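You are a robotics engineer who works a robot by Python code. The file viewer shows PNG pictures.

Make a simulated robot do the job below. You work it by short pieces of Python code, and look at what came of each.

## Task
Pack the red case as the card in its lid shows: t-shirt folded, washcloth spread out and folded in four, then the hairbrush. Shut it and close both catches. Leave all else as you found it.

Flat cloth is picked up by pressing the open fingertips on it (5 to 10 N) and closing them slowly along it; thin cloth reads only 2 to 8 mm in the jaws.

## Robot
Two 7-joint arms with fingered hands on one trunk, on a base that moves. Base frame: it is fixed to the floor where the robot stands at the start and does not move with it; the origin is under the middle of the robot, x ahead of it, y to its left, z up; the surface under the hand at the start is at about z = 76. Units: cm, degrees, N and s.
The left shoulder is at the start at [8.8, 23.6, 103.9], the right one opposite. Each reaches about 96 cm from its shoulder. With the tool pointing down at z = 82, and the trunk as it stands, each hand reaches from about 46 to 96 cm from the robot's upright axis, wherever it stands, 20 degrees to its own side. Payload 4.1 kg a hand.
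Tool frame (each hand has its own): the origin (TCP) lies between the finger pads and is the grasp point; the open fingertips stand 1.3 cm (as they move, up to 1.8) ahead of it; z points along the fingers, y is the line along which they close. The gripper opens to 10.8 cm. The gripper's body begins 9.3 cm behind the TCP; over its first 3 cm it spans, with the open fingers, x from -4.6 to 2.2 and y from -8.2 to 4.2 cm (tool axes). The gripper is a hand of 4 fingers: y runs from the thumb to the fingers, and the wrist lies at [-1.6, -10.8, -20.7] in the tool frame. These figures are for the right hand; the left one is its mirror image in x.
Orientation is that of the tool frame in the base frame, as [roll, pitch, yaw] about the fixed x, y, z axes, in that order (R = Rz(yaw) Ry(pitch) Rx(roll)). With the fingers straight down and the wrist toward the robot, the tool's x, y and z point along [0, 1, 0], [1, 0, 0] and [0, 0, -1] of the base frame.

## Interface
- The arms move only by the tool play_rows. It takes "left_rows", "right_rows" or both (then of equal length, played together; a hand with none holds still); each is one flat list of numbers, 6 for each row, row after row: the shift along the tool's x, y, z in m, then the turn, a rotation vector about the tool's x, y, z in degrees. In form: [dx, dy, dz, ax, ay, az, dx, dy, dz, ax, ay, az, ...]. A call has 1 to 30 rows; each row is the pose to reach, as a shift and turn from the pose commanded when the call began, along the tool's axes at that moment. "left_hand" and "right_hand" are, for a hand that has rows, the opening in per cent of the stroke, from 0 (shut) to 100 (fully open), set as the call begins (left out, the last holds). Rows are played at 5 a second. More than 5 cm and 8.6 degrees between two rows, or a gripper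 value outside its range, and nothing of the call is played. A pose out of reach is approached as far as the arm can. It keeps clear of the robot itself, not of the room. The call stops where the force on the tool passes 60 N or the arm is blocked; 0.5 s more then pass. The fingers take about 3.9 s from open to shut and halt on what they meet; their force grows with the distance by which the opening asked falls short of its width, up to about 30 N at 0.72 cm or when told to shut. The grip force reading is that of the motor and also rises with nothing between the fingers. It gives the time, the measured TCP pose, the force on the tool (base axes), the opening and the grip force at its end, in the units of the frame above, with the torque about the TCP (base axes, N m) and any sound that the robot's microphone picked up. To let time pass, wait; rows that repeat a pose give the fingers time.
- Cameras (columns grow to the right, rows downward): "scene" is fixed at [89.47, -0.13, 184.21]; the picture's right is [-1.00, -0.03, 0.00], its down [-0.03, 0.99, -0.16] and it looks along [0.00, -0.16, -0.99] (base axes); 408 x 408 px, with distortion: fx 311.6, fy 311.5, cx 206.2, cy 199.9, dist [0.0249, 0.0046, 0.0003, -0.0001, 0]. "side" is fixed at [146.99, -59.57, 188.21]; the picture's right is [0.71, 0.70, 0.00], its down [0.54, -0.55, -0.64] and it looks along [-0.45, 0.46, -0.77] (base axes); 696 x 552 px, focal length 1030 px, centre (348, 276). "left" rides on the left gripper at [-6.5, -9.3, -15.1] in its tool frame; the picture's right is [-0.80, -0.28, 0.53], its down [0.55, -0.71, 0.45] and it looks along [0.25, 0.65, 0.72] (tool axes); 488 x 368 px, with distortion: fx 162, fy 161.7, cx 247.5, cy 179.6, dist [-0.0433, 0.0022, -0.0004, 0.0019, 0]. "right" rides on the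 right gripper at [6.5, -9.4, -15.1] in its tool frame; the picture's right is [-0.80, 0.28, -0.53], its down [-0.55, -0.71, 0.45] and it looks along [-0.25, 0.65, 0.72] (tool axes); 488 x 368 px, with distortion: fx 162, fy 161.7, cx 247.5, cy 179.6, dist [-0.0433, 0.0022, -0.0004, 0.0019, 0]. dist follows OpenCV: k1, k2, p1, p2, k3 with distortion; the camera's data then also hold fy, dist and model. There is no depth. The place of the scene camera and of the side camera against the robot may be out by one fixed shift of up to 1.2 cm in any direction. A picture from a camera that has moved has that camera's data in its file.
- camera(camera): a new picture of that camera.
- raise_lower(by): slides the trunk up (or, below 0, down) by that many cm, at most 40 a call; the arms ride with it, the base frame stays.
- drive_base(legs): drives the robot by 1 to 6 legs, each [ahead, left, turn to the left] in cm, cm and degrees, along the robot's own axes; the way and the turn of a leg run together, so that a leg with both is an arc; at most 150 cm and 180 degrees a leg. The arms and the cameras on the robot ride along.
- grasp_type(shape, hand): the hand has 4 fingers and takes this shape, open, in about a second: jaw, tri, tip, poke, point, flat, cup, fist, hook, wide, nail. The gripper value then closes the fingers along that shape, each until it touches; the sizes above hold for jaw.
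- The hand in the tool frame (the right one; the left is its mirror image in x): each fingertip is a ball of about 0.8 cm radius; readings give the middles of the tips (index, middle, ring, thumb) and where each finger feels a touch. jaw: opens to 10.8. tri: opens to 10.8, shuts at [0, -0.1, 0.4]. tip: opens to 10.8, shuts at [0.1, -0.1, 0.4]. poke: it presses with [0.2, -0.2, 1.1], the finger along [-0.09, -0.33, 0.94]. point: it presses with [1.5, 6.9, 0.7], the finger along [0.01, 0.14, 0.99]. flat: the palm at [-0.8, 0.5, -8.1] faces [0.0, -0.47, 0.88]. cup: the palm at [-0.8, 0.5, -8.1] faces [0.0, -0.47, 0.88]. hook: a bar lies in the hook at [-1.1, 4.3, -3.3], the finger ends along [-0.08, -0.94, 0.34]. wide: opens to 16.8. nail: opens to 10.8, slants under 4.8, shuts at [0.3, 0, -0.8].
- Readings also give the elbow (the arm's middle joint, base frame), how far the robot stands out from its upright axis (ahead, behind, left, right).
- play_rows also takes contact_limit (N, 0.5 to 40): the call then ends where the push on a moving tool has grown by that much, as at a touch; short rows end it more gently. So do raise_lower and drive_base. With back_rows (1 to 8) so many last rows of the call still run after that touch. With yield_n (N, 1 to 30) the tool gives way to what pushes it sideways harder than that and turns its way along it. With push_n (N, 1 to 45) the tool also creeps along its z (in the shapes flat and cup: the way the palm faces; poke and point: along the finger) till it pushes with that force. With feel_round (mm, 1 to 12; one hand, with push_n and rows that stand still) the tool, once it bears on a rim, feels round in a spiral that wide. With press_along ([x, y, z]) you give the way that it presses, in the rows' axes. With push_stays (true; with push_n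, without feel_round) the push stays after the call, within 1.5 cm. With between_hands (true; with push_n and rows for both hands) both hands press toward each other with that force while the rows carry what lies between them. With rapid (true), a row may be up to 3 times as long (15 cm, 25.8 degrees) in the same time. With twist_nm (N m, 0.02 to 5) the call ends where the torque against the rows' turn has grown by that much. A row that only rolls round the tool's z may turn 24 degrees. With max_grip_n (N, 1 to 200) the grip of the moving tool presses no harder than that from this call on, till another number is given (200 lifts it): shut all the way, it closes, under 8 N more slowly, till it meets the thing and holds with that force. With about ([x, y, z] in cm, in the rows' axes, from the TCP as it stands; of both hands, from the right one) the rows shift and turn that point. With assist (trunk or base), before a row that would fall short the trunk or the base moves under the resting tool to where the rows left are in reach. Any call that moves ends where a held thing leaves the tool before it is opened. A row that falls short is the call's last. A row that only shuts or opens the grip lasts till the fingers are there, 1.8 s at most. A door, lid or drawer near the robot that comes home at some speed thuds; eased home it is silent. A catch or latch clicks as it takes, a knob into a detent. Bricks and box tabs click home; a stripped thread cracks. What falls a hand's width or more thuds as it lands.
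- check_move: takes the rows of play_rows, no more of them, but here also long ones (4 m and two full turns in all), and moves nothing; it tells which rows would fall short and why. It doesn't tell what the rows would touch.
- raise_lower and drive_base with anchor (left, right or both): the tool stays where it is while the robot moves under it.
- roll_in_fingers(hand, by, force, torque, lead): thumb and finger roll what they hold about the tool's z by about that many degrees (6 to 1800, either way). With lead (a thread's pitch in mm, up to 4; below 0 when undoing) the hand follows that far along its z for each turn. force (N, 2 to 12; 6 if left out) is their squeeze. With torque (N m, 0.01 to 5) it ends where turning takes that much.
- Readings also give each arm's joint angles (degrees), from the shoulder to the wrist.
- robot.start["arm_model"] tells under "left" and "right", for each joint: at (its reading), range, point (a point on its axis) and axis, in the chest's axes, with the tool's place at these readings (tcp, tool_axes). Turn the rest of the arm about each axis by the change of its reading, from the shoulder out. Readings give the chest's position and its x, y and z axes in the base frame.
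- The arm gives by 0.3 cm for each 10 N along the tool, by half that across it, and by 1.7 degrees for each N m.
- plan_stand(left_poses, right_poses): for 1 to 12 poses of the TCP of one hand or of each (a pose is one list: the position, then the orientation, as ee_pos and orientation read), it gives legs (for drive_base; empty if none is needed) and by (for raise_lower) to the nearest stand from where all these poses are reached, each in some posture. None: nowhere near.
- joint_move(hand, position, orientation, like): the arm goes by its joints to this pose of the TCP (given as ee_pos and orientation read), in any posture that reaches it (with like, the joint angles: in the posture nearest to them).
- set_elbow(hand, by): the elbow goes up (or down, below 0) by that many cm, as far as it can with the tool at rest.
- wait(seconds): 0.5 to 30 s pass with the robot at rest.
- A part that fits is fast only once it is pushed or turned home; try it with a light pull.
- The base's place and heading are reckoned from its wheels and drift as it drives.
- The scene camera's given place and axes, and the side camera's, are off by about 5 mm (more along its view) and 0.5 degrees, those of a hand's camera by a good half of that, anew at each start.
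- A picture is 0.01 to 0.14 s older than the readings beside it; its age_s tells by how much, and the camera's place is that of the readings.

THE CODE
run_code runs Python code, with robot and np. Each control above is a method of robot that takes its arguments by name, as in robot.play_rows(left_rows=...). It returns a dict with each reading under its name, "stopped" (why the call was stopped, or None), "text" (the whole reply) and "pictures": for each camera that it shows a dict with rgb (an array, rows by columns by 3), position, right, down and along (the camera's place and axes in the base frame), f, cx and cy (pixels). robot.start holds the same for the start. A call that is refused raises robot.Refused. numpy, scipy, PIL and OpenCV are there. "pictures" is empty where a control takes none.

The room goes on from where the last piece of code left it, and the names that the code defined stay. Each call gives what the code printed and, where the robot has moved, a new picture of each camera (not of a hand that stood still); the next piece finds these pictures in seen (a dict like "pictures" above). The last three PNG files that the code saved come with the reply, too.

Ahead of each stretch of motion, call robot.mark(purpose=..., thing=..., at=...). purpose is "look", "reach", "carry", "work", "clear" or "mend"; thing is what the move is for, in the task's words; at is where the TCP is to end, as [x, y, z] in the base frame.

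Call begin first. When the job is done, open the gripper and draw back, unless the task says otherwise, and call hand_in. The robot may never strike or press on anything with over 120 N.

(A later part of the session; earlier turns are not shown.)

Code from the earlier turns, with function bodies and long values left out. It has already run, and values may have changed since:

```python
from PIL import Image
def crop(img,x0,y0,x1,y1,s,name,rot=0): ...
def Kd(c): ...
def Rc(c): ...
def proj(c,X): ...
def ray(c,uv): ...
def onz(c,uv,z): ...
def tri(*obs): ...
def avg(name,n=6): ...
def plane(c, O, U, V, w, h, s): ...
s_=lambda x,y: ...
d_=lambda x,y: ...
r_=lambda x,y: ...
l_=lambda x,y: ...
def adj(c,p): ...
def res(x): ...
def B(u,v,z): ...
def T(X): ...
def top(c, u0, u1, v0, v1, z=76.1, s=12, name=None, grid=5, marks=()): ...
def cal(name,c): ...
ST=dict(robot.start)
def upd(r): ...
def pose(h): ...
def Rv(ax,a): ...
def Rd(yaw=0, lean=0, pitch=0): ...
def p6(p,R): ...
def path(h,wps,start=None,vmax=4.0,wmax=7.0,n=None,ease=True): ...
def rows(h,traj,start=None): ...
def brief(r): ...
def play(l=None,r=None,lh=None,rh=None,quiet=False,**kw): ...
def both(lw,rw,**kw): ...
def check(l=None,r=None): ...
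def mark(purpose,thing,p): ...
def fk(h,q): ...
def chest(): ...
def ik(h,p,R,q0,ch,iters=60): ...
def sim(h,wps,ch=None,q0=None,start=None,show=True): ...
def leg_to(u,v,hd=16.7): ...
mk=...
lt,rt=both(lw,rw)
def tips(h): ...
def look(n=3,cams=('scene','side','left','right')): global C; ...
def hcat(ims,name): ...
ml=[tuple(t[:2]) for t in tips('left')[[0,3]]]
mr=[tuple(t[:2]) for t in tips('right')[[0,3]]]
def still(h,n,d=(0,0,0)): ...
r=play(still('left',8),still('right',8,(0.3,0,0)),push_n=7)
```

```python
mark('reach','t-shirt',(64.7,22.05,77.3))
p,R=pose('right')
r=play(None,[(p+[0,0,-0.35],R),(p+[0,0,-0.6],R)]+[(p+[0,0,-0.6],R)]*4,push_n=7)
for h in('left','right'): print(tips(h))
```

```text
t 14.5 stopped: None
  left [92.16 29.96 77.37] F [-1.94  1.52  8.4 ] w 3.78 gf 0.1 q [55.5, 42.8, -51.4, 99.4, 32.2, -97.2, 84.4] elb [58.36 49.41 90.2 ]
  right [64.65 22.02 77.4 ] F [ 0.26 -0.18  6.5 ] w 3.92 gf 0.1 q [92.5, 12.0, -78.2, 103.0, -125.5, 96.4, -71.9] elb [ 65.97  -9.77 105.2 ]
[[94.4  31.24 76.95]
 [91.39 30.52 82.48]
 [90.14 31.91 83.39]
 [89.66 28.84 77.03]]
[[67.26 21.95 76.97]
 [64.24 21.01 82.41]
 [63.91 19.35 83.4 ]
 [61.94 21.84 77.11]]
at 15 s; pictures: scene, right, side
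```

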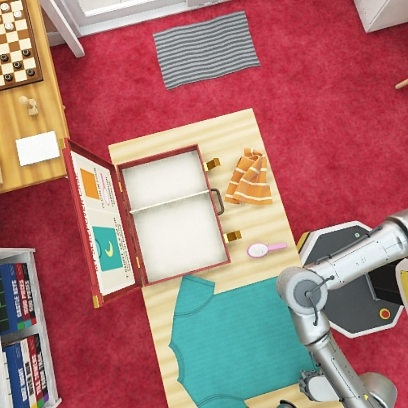

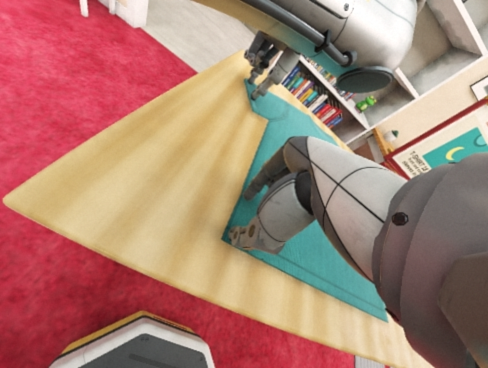

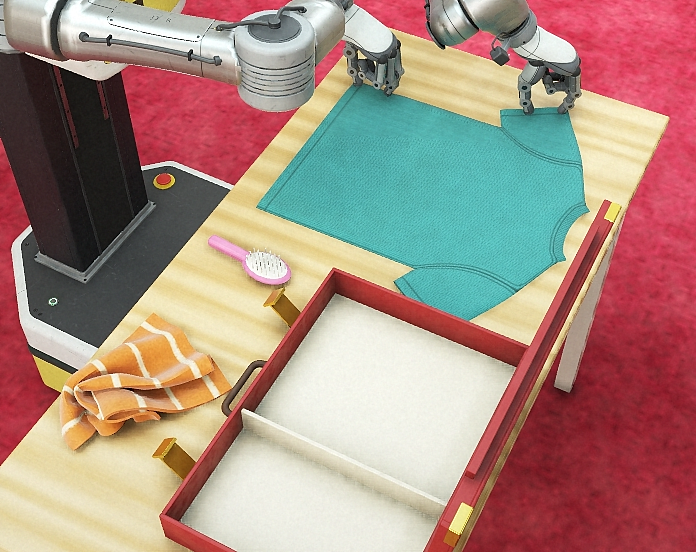

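```python
def slide(h,d,n1=7,n2=3):
    p,R=pose(h); d=np.array(d,float); return [(p+d*min(1,(i+1)/n1),R) for i in range(n1+n2)]
mark('work','t-shirt',(66.2,22,77.4))
r=play(slide('left',-0.5*pose('left')[1][:,1]),slide('right',(1.5,0,0)),0,0,push_n=7)
for h in('left','right'): print(tips(h))
print(r['text'])
look()
def zoom(c,p,half,size=600):
    uv=proj(c,B(*p))[0]; d=np.linalg.norm(B(*p)-c['position']); hp=half*c['f']/d
    return Image.fromarray(c['rgb']).transform((size,size),Image.EXTENT,(uv[0]-hp,uv[1]-hp,uv[0]+hp,uv[1]+hp),Image.BICUBIC)
hcat([zoom(C['left'],pose('left')[0],8),zoom(C['right'],pose('right')[0],8)],'a.png')
hcat([zoom(C['side'],pose('right')[0],9),zoom(C['side'],pose('left')[0],9)],'b.png')
```

```text
t 17.7 stopped: None
  left [91.75 29.66 77.43] F [-2.24 -0.16  6.1 ] w 0.0 gf 30.0 q [55.3, 42.7, -51.2, 100.2, 32.4, -97.8, 84.7] elb [58.33 49.32 90.1 ]
  right [66.15 22.02 77.45] F [-0.91 -0.25  6.3 ] w 0.0 gf 29.9 q [92.5, 12.8, -78.3, 101.2, -125.5, 94.8, -74.0] elb [ 66.02 -10.31 105.4 ]
[[92.14 29.67 77.  ]
 [90.99 30.23 82.95]
 [89.84 31.72 83.78]
 [90.82 29.03 77.04]]
[[66.48 22.18 77.04]
 [65.71 21.08 82.96]
 [65.39 19.35 83.71]
 [64.9  22.01 77.02]]
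time_s: 17.7
left_ee_pos: [79.36, 54.78, 77.43]
left_orientation: [-179.9, -0.1, 136.9]
left_ft_force: [-2.1, -0.8, 6.1]
left_mean force: [-0.96, -0.49, 6.6]
left_wrist_torque: [0.19, -0.14, -0.1]
left_grip_width: 0.0
left_finger_force: 30.0
left_shape: tip
left_fingertips: [[-0.19, 0.34, 0.43], [0.88, -0.39, -5.52], [2.75, -0.63, -6.34], [-0.08, -1.13, 0.39]]
left_joint angles: [55.3, 42.7, -51.2, 100.2, 32.4, -97.8, 84.7]
left_elbow: [41.7, 64.0, 90.1]
right_ee_pos: [57.03, 40.1, 77.45]
right_orientation: [-179.8, 0.1, 106.8]
right_ft_force: [-0.8, -0.5, 6.3]
right_mean force: [-1.34, -0.95, 7.36]
right_wrist_torque: [0.11, 0.23, 0.11]
right_grip_width: 0.0
right_finger_force: 29.9
right_shape: tip
right_fingertips: [[0.16, 0.33, 0.41], [-0.95, -0.46, -5.51], [-2.68, -0.78, -6.25], [-0.01, -1.25, 0.43]]
right_joint angles: [92.5, 12.8, -78.3, 101.2, -125.5, 94.8, -74.0]
right_elbow: [66.2, 9.1, 105.4]
left joints allow a turn about the tool's z of: [160.0, -110.0]
right joints allow a turn about the tool's z of: [50.0, -80.0]
trunk travel left (down, up): [-53.5, 40.5]
robot x, y, heading: [16.47, 11.68, 16.4]
stands out: [77.0, 29.0, 51.0, 31.0]
chest position: [16.58, 12.05, 102.79]
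chest axes: [[0.9587, 0.2844, -0.0029], [-0.2844, 0.9587, -0.001], [0.0025, 0.0018, 1.0]]
at 20 s; pictures: scene, right, left, side, a.png, b.png
```

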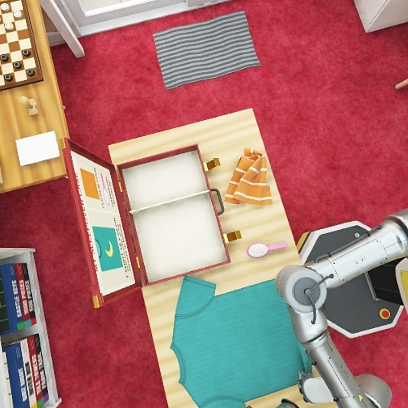

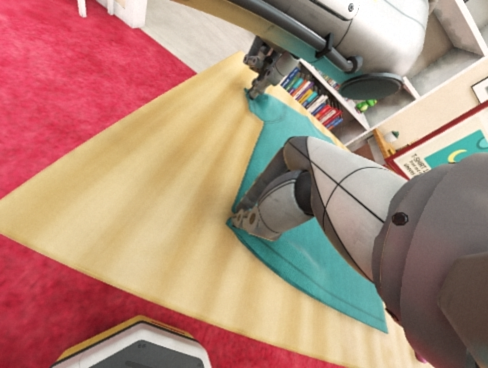

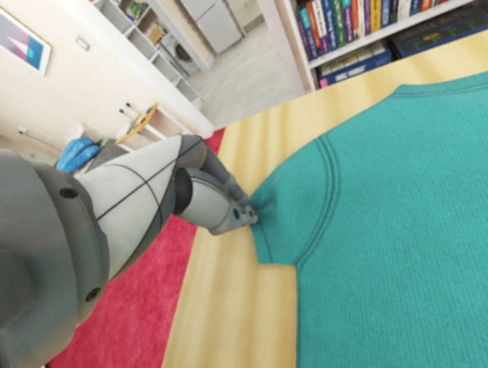

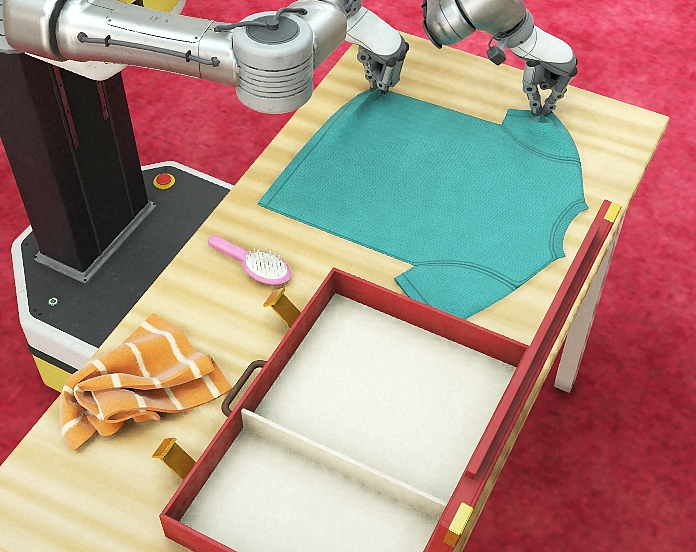

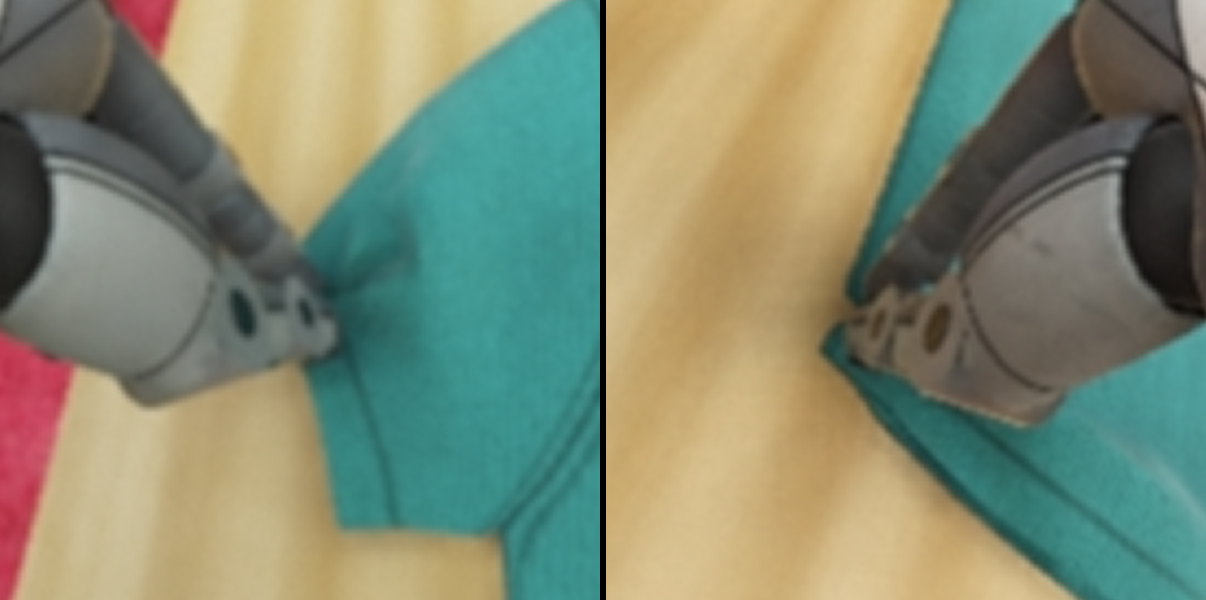

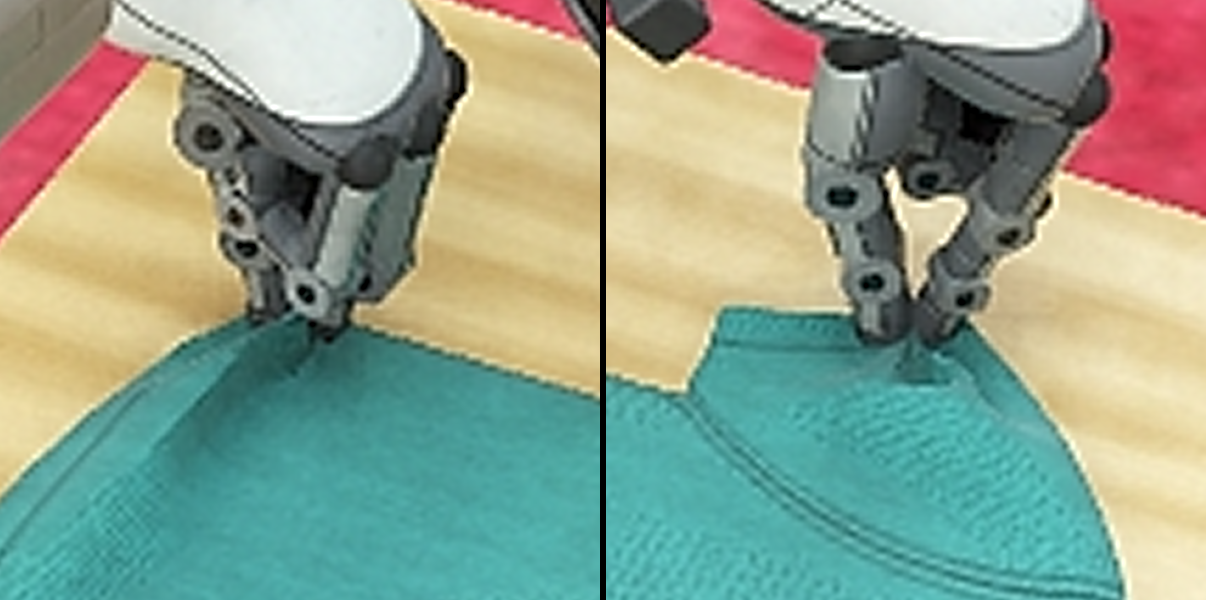

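```python
top(C['side'],55,112,-22,40,s=16,name='a.png',marks=mk); top(C['scene'],55,112,-22,40,s=16,name='b.png',marks=mk)
```

```text
at 20 s; pictures: a.png, b.png
```

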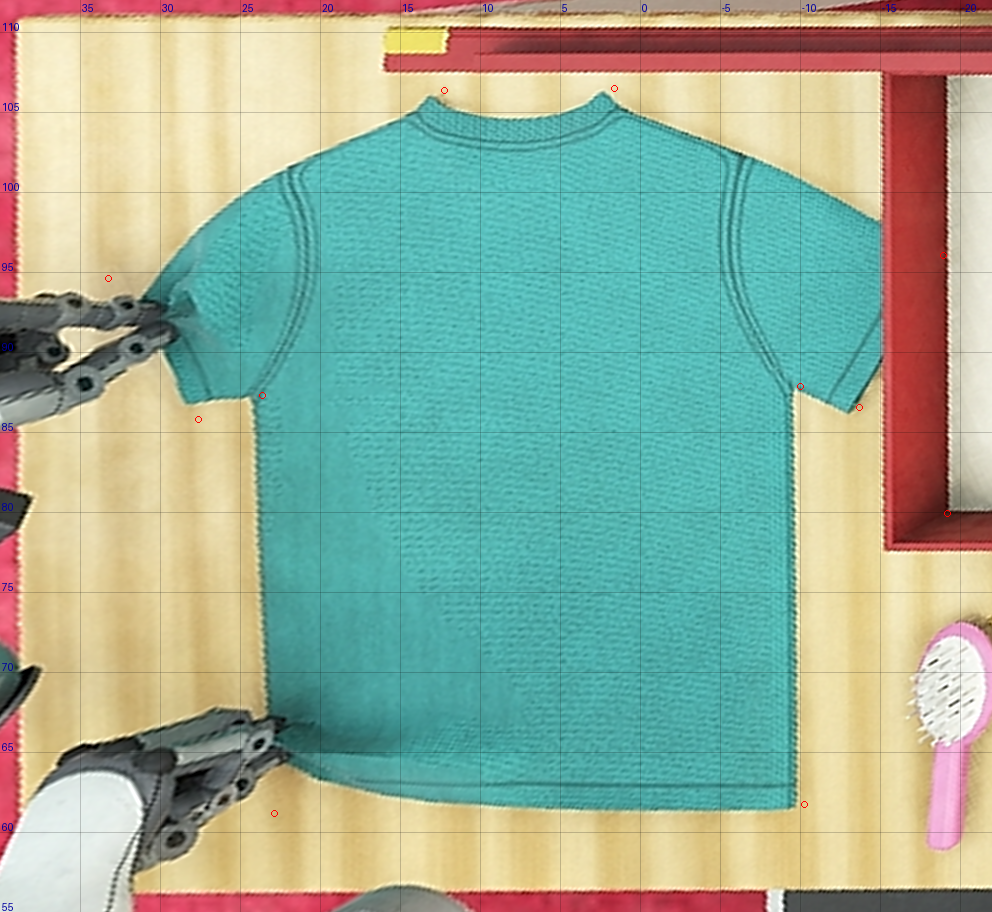

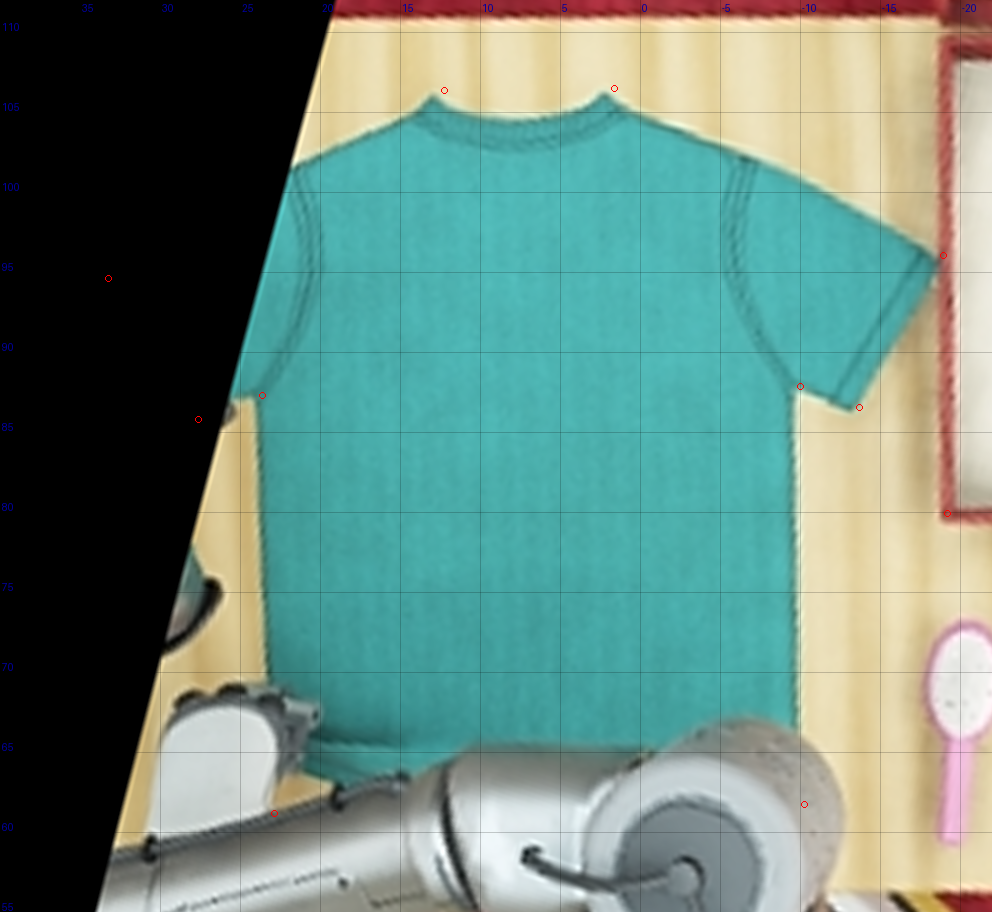

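```python
def arc(p0,p1,H,Rf,n,t0=0,t1=1):
    p0=np.array(p0,float);p1=np.array(p1,float); out=[]
    for s in np.linspace(t0,t1,n+1)[1:]:
        a=np.pi*s; w=(1-np.cos(a))/2
        out.append((p0+(p1-p0)*w+np.array([0,0,H*np.sin(a)]),Rf(s)))
    return out
Lp0,Rp0=pose('left')[0],pose('right')[0]
Lp1,Rp1=np.array([92.0,2.3,78.8]),np.array([66.0,9.6,78.4])
LR=lambda s:Rv([1,0,0],35*s)@Rd(30-50*s)
RR=lambda s:Rd(0,-50*s)
lt=arc(Lp0,Lp1,9.5,LR,10,0,0.5); rt=arc(Rp0,Rp1,4.8,RR,10,0,0.5)
check(lt+arc(Lp0,Lp1,9.5,LR,10,.5,1),rt+arc(Rp0,Rp1,4.8,RR,10,.5,1))
mark('work','t-shirt',lt[-1][0])
r=play(lt,rt)
```

```text
every row is in reach
left fingertips at the last pose, as now bent (base frame): [[87.6, 28.8, 77.7], [88.1, 25.9, 84.1], [88.4, 27.0, 85.7], [86.4, 28.8, 78.1]]
right fingertips at the last pose, as now bent (base frame): [[60.6, 28.7, 78.0], [61.7, 22.9, 81.4], [62.1, 21.2, 80.6], [59.2, 28.1, 77.8]]
t 22.2 stopped: None
  left [91.78 15.99 87.2 ] F [-0.54 -1.09 -3.4 ] w 0.0 gf 29.8 q [73.5, 31.7, -59.5, 96.5, 37.2, -105.1, 65.0] elb [64.84 39.33 97.7 ]
  right [66.05 15.82 82.46] F [ 0.45  0.8  -0.5 ] w 0.0 gf 30.4 q [83.7, 34.4, -70.6, 124.5, -133.0, 81.9, -63.0] elb [ 65.42 -25.89 104.4 ]
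at 23 s; pictures: scene, right, left, side
```

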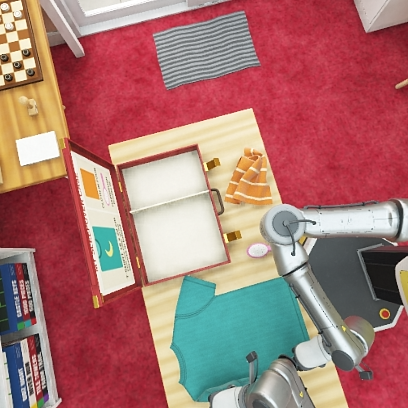

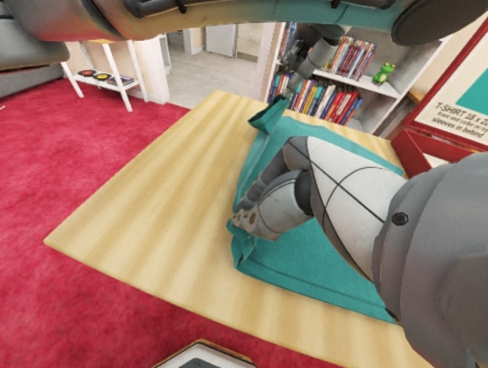

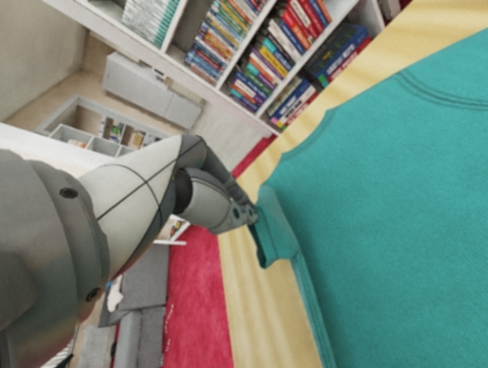

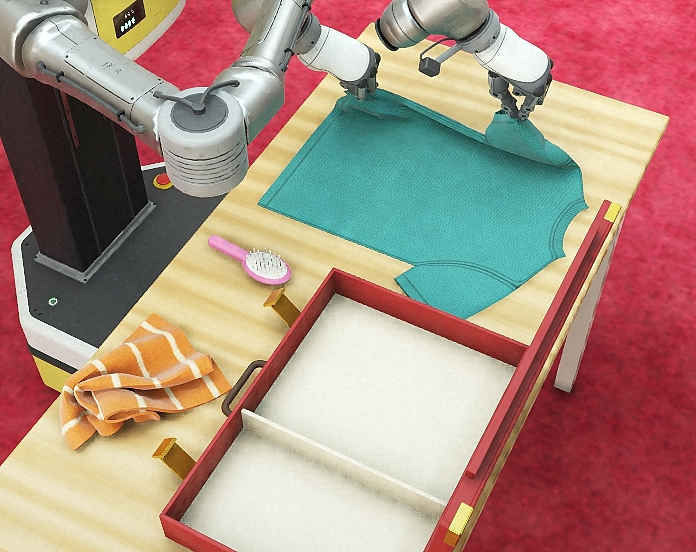

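```python
lt=arc(Lp0,Lp1,9.5,LR,10,.5,1); rt=arc(Rp0,Rp1,4.8,RR,10,.5,1)
mark('work','t-shirt',lt[-1][0])
r=play(lt,rt)
look()
hcat([zoom(C['left'],pose('left')[0],12),zoom(C['right'],pose('right')[0],12)],'a.png')
crop(C['side']['rgb'],240,50,620,330,3.5,'b.png')
```

```text
t 26.1 stopped: None
  left [92.    2.32 78.71] F [-1.8  -3.22 -1.8 ] w 0.0 gf 30.3 q [81.2, 11.6, -74.9, 72.2, 42.0, -94.7, 44.7] elb [65.72 24.86 97.9 ]
  right [66.05  9.65 78.29] F [0.63 0.02 0.8 ] w 0.0 gf 30.1 q [59.4, 52.2, -67.1, 134.5, -155.4, 55.0, -55.2] elb [ 56.78 -40.42  94.7 ]
at 26 s; pictures: scene, right, left, side, a.png, b.png
```

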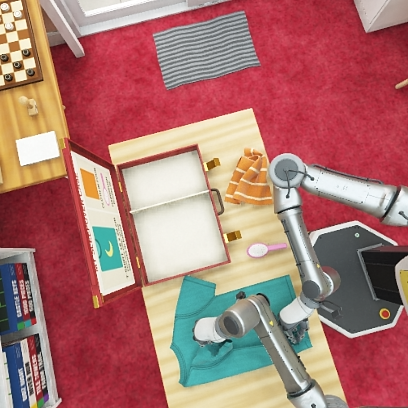

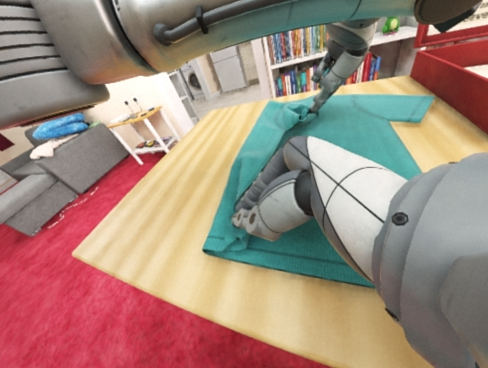

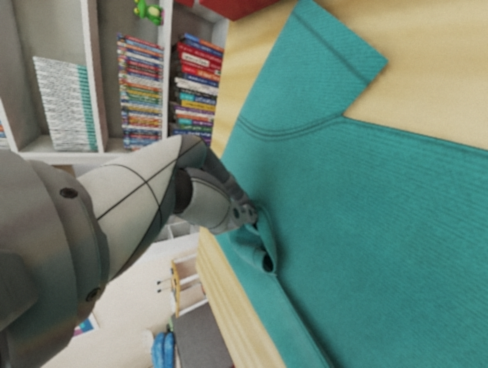

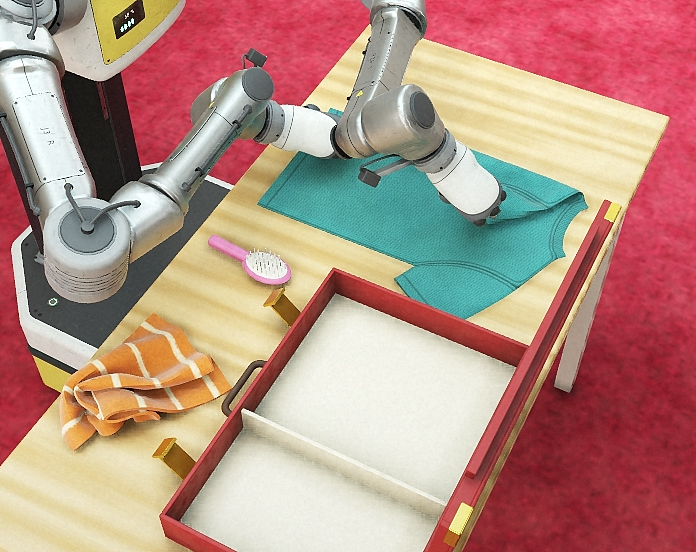

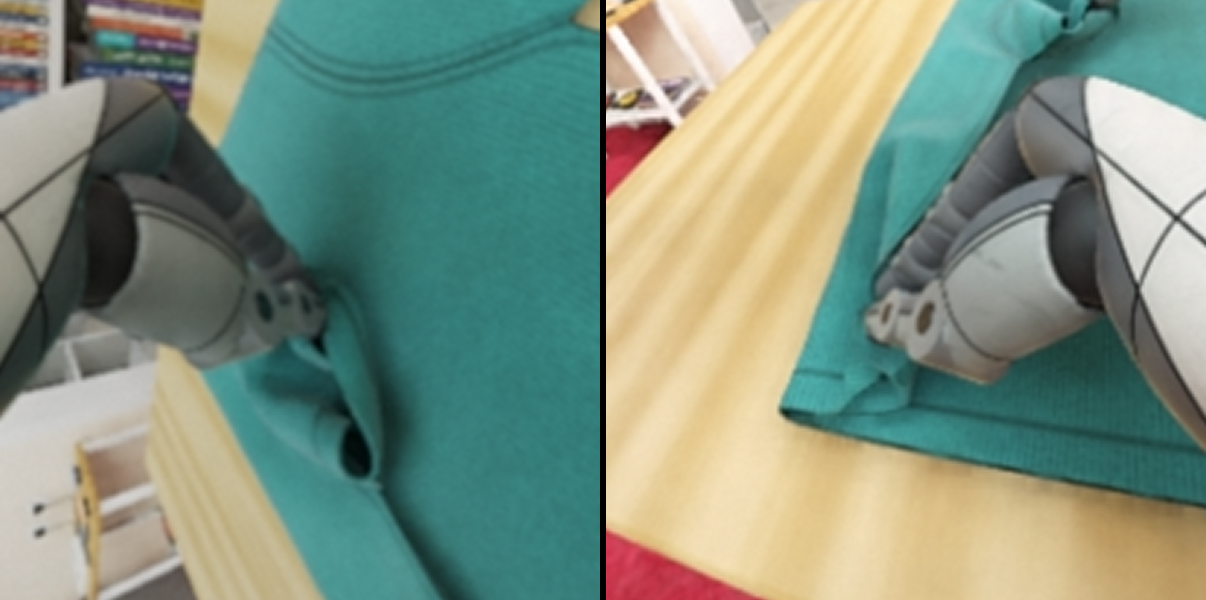

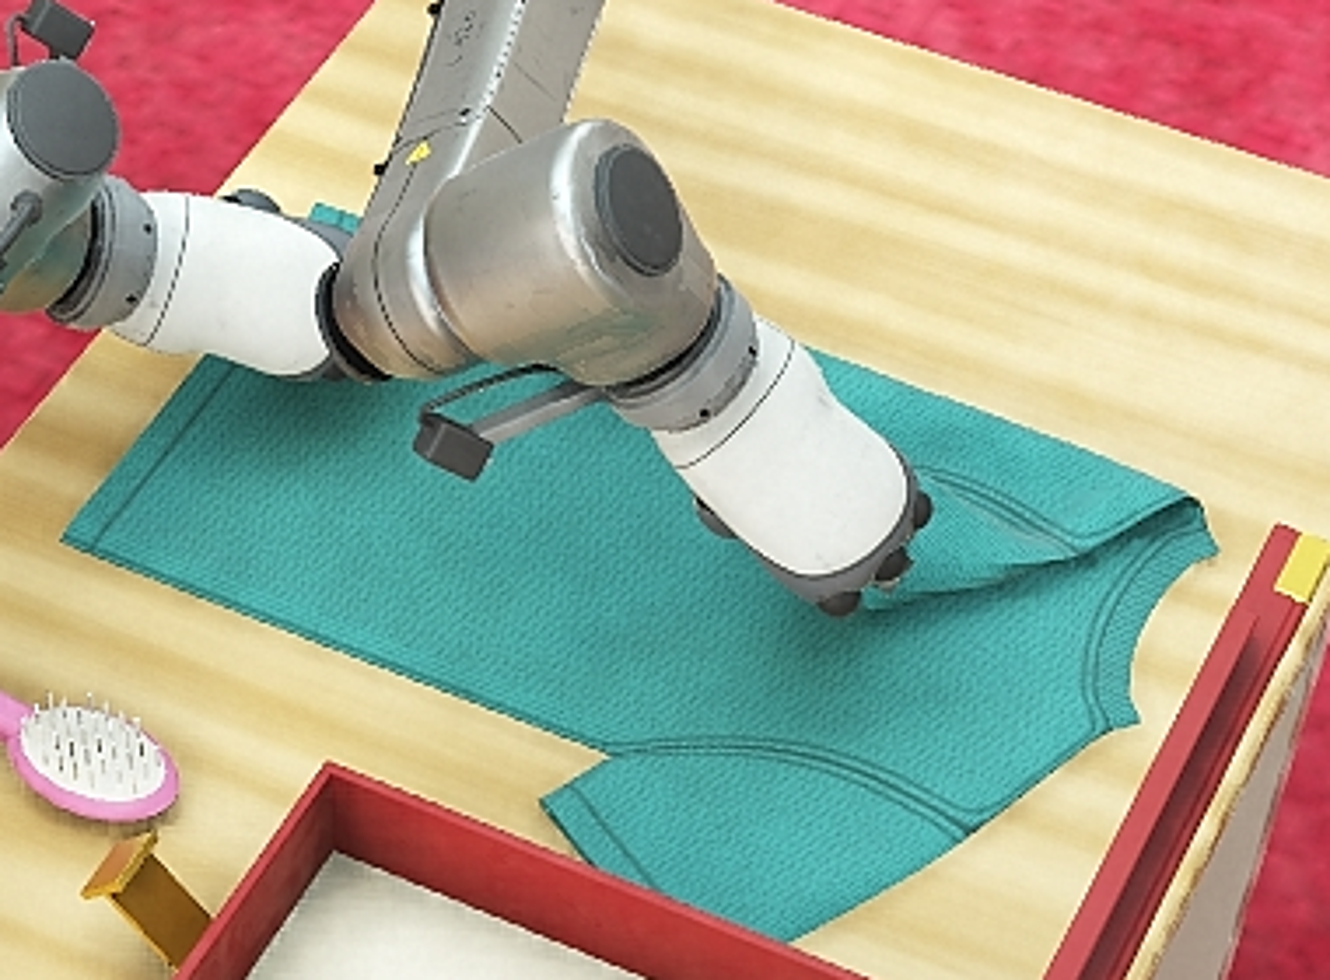

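```python
hcat([top(C['side'],55,112,-22,26,s=14,marks=mk),top(C['scene'],55,112,-22,26,s=14,marks=mk)],'a.png')
top(C['right'],55,112,-22,26,s=14,marks=mk,name='b.png')
```

```text
at 26 s; pictures: a.png, b.png
```

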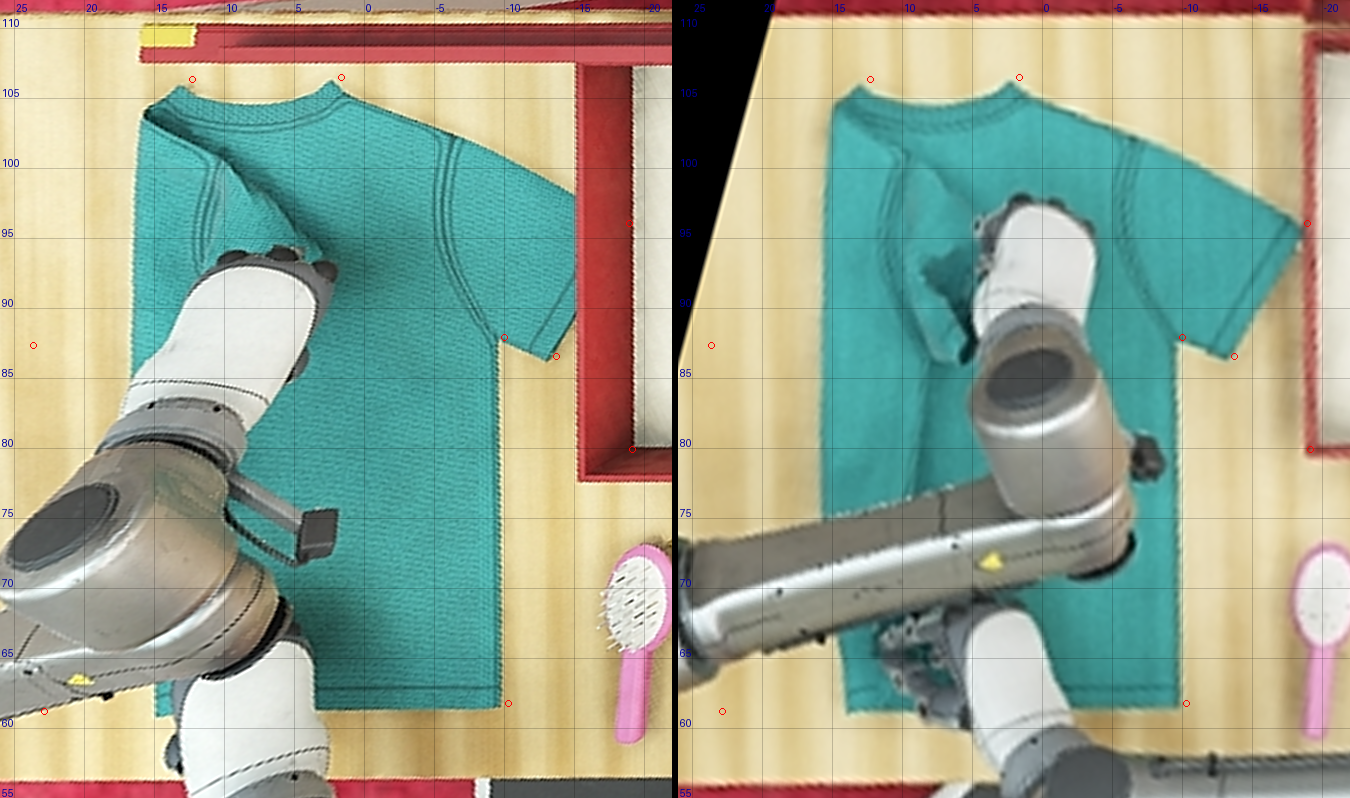

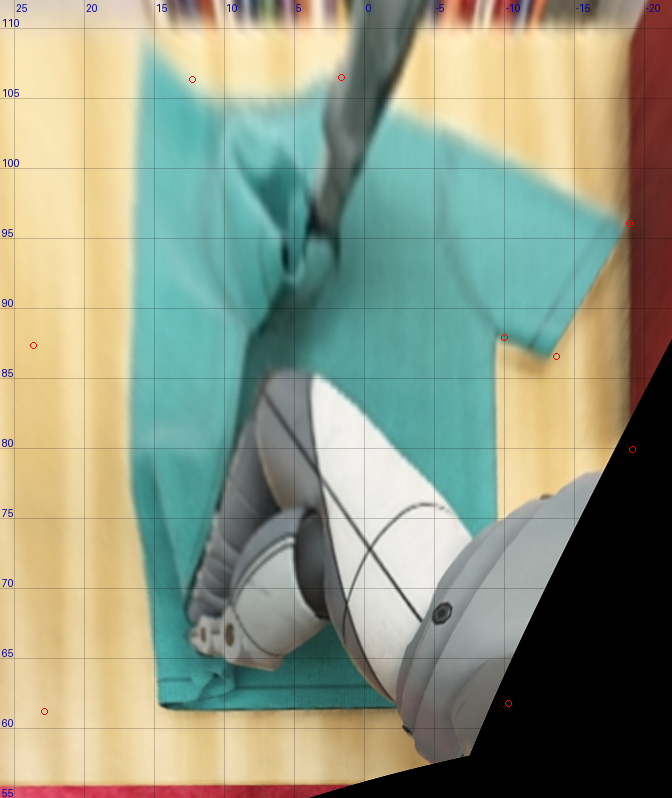

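```python
pl,Rl=pose('left'); pr,Rr_=pose('right')
lt=[(pl,Rl)]*4+path('left',[(pl+[0,-1.5,1.0],Rl),(pl+[-0.5,-3,5],Rl)],n=5)
rt=[(pr,Rr_)]*4+path('right',[(pr+[0,-1.7,0.8],Rr_),(pr+[0,-5,5],Rd(0,-40))],n=5)
mark('clear','t-shirt',lt[-1][0])
r=play(lt,rt,35,35)
look()
hcat([top(C['side'],55,112,-22,26,s=14,marks=mk),top(C['scene'],55,112,-22,26,s=14,marks=mk)],'a.png')
hcat([zoom(C['left'],pl+[0,3,-2],12),zoom(C['right'],pr+[0,2,-2],12)],'b.png')
```

```text
t 29.0 stopped: None
  left [91.5  -0.65 83.72] F [-1.24 -2.03 -4.6 ] w 3.7 gf 0.1 q [85.9, 8.6, -71.8, 69.2, 44.5, -98.0, 43.0] elb [ 65.61  22.08 100.6 ]
  right [65.99  4.63 83.34] F [ 0.29 -0.09 -0.3 ] w 3.81 gf 0.0 q [71.7, 61.0, -67.2, 137.3, -137.1, 59.0, -62.3] elb [ 56.53 -42.64 103.7 ]
at 29 s; pictures: scene, right, left, side, a.png, b.png
```

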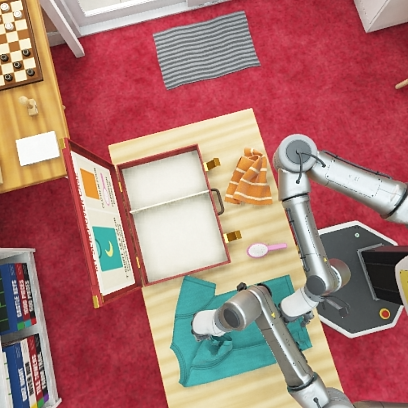

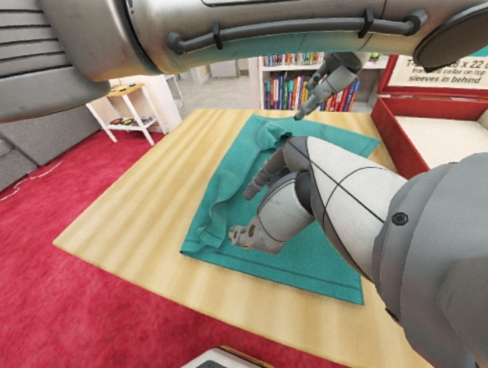

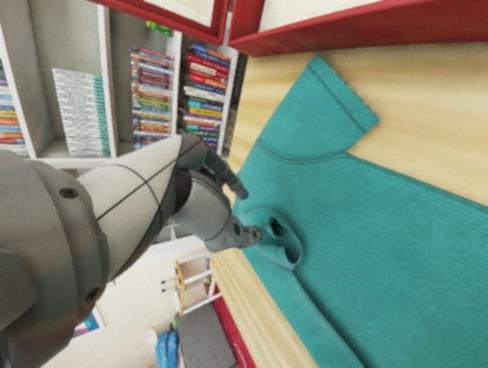

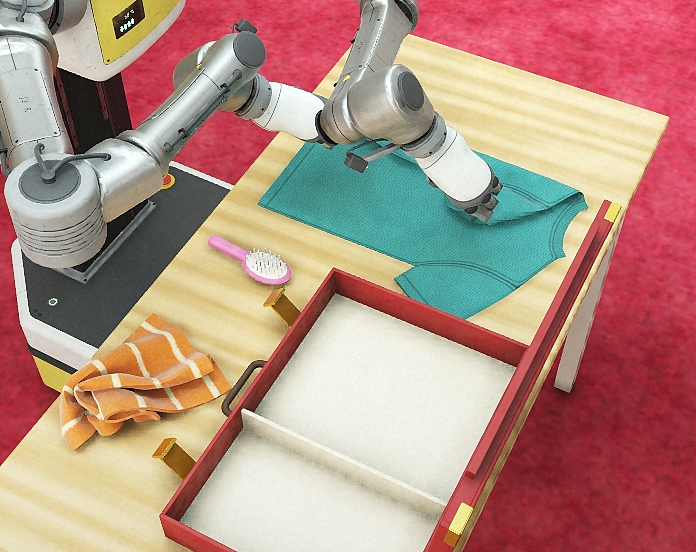

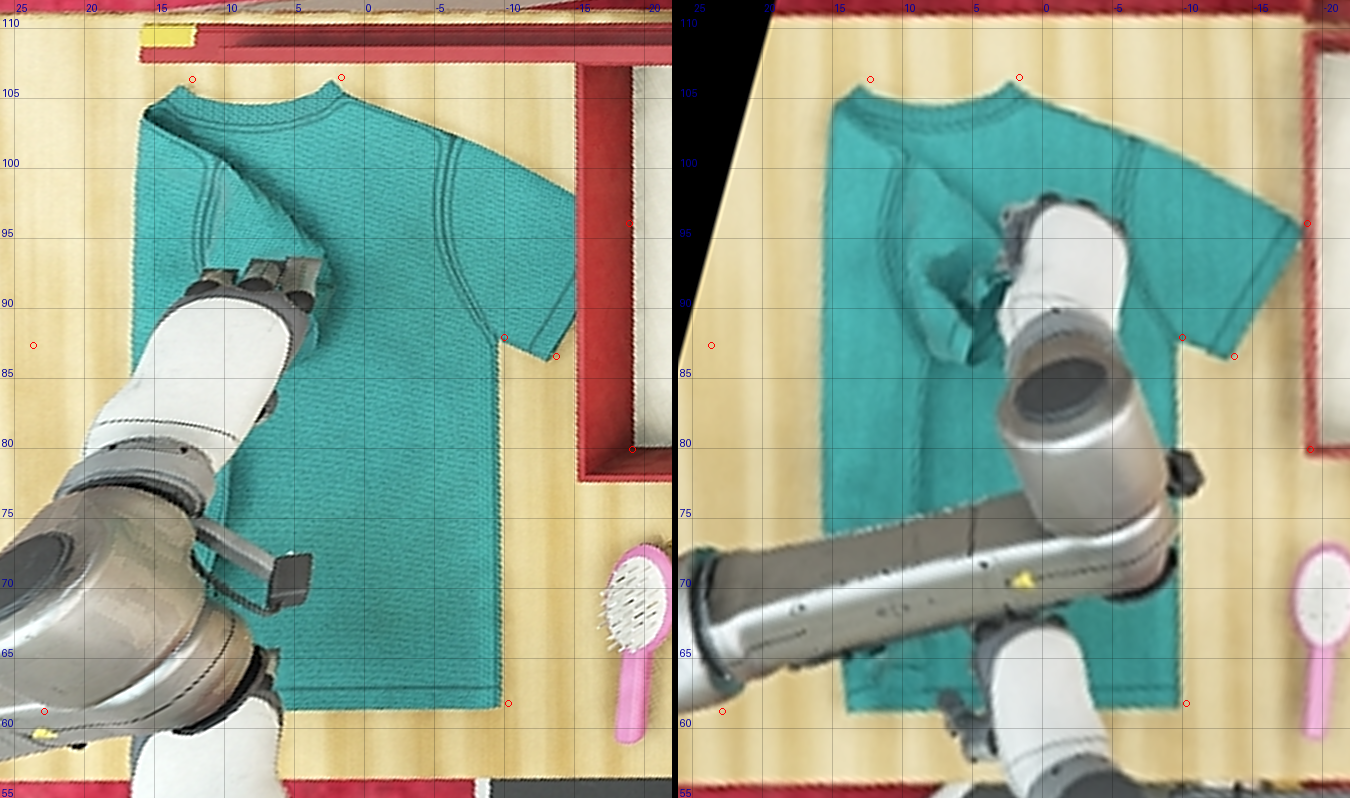

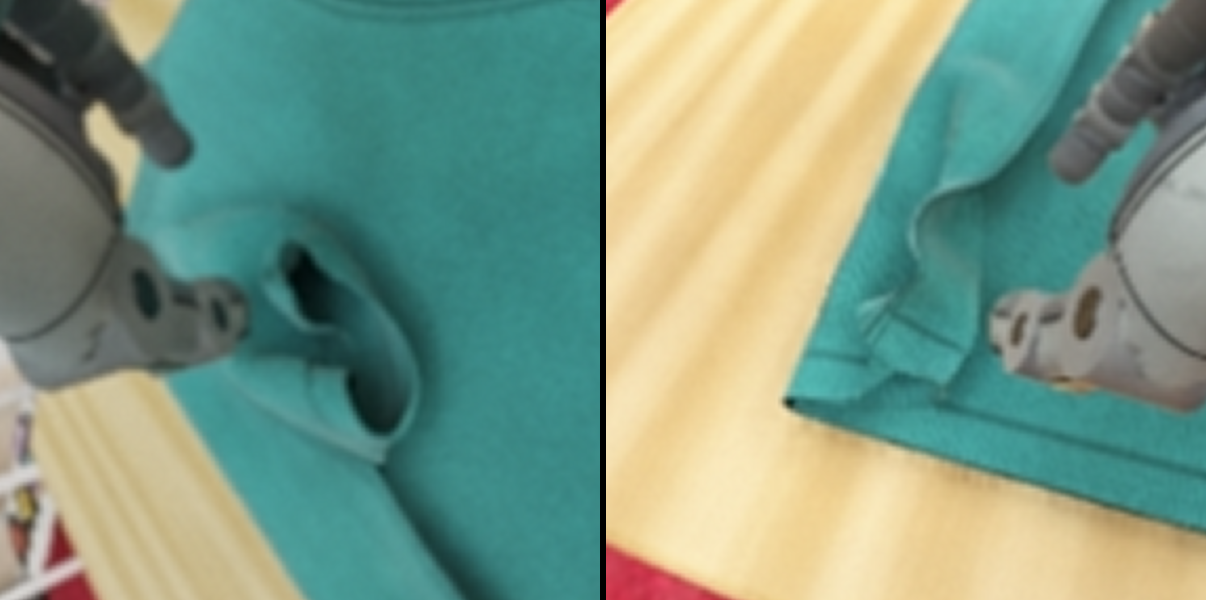

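```python
top(C['right'],57,85,0,22,z=76.6,s=36,name='a.png',grid=2)
top(C['left'],72,108,-8,20,z=77,s=28,name='b.png',grid=2)
crop(C['right']['rgb'],160,100,330,290,6,'c.png')
```

```text
at 29 s; pictures: a.png, b.png, c.png
```

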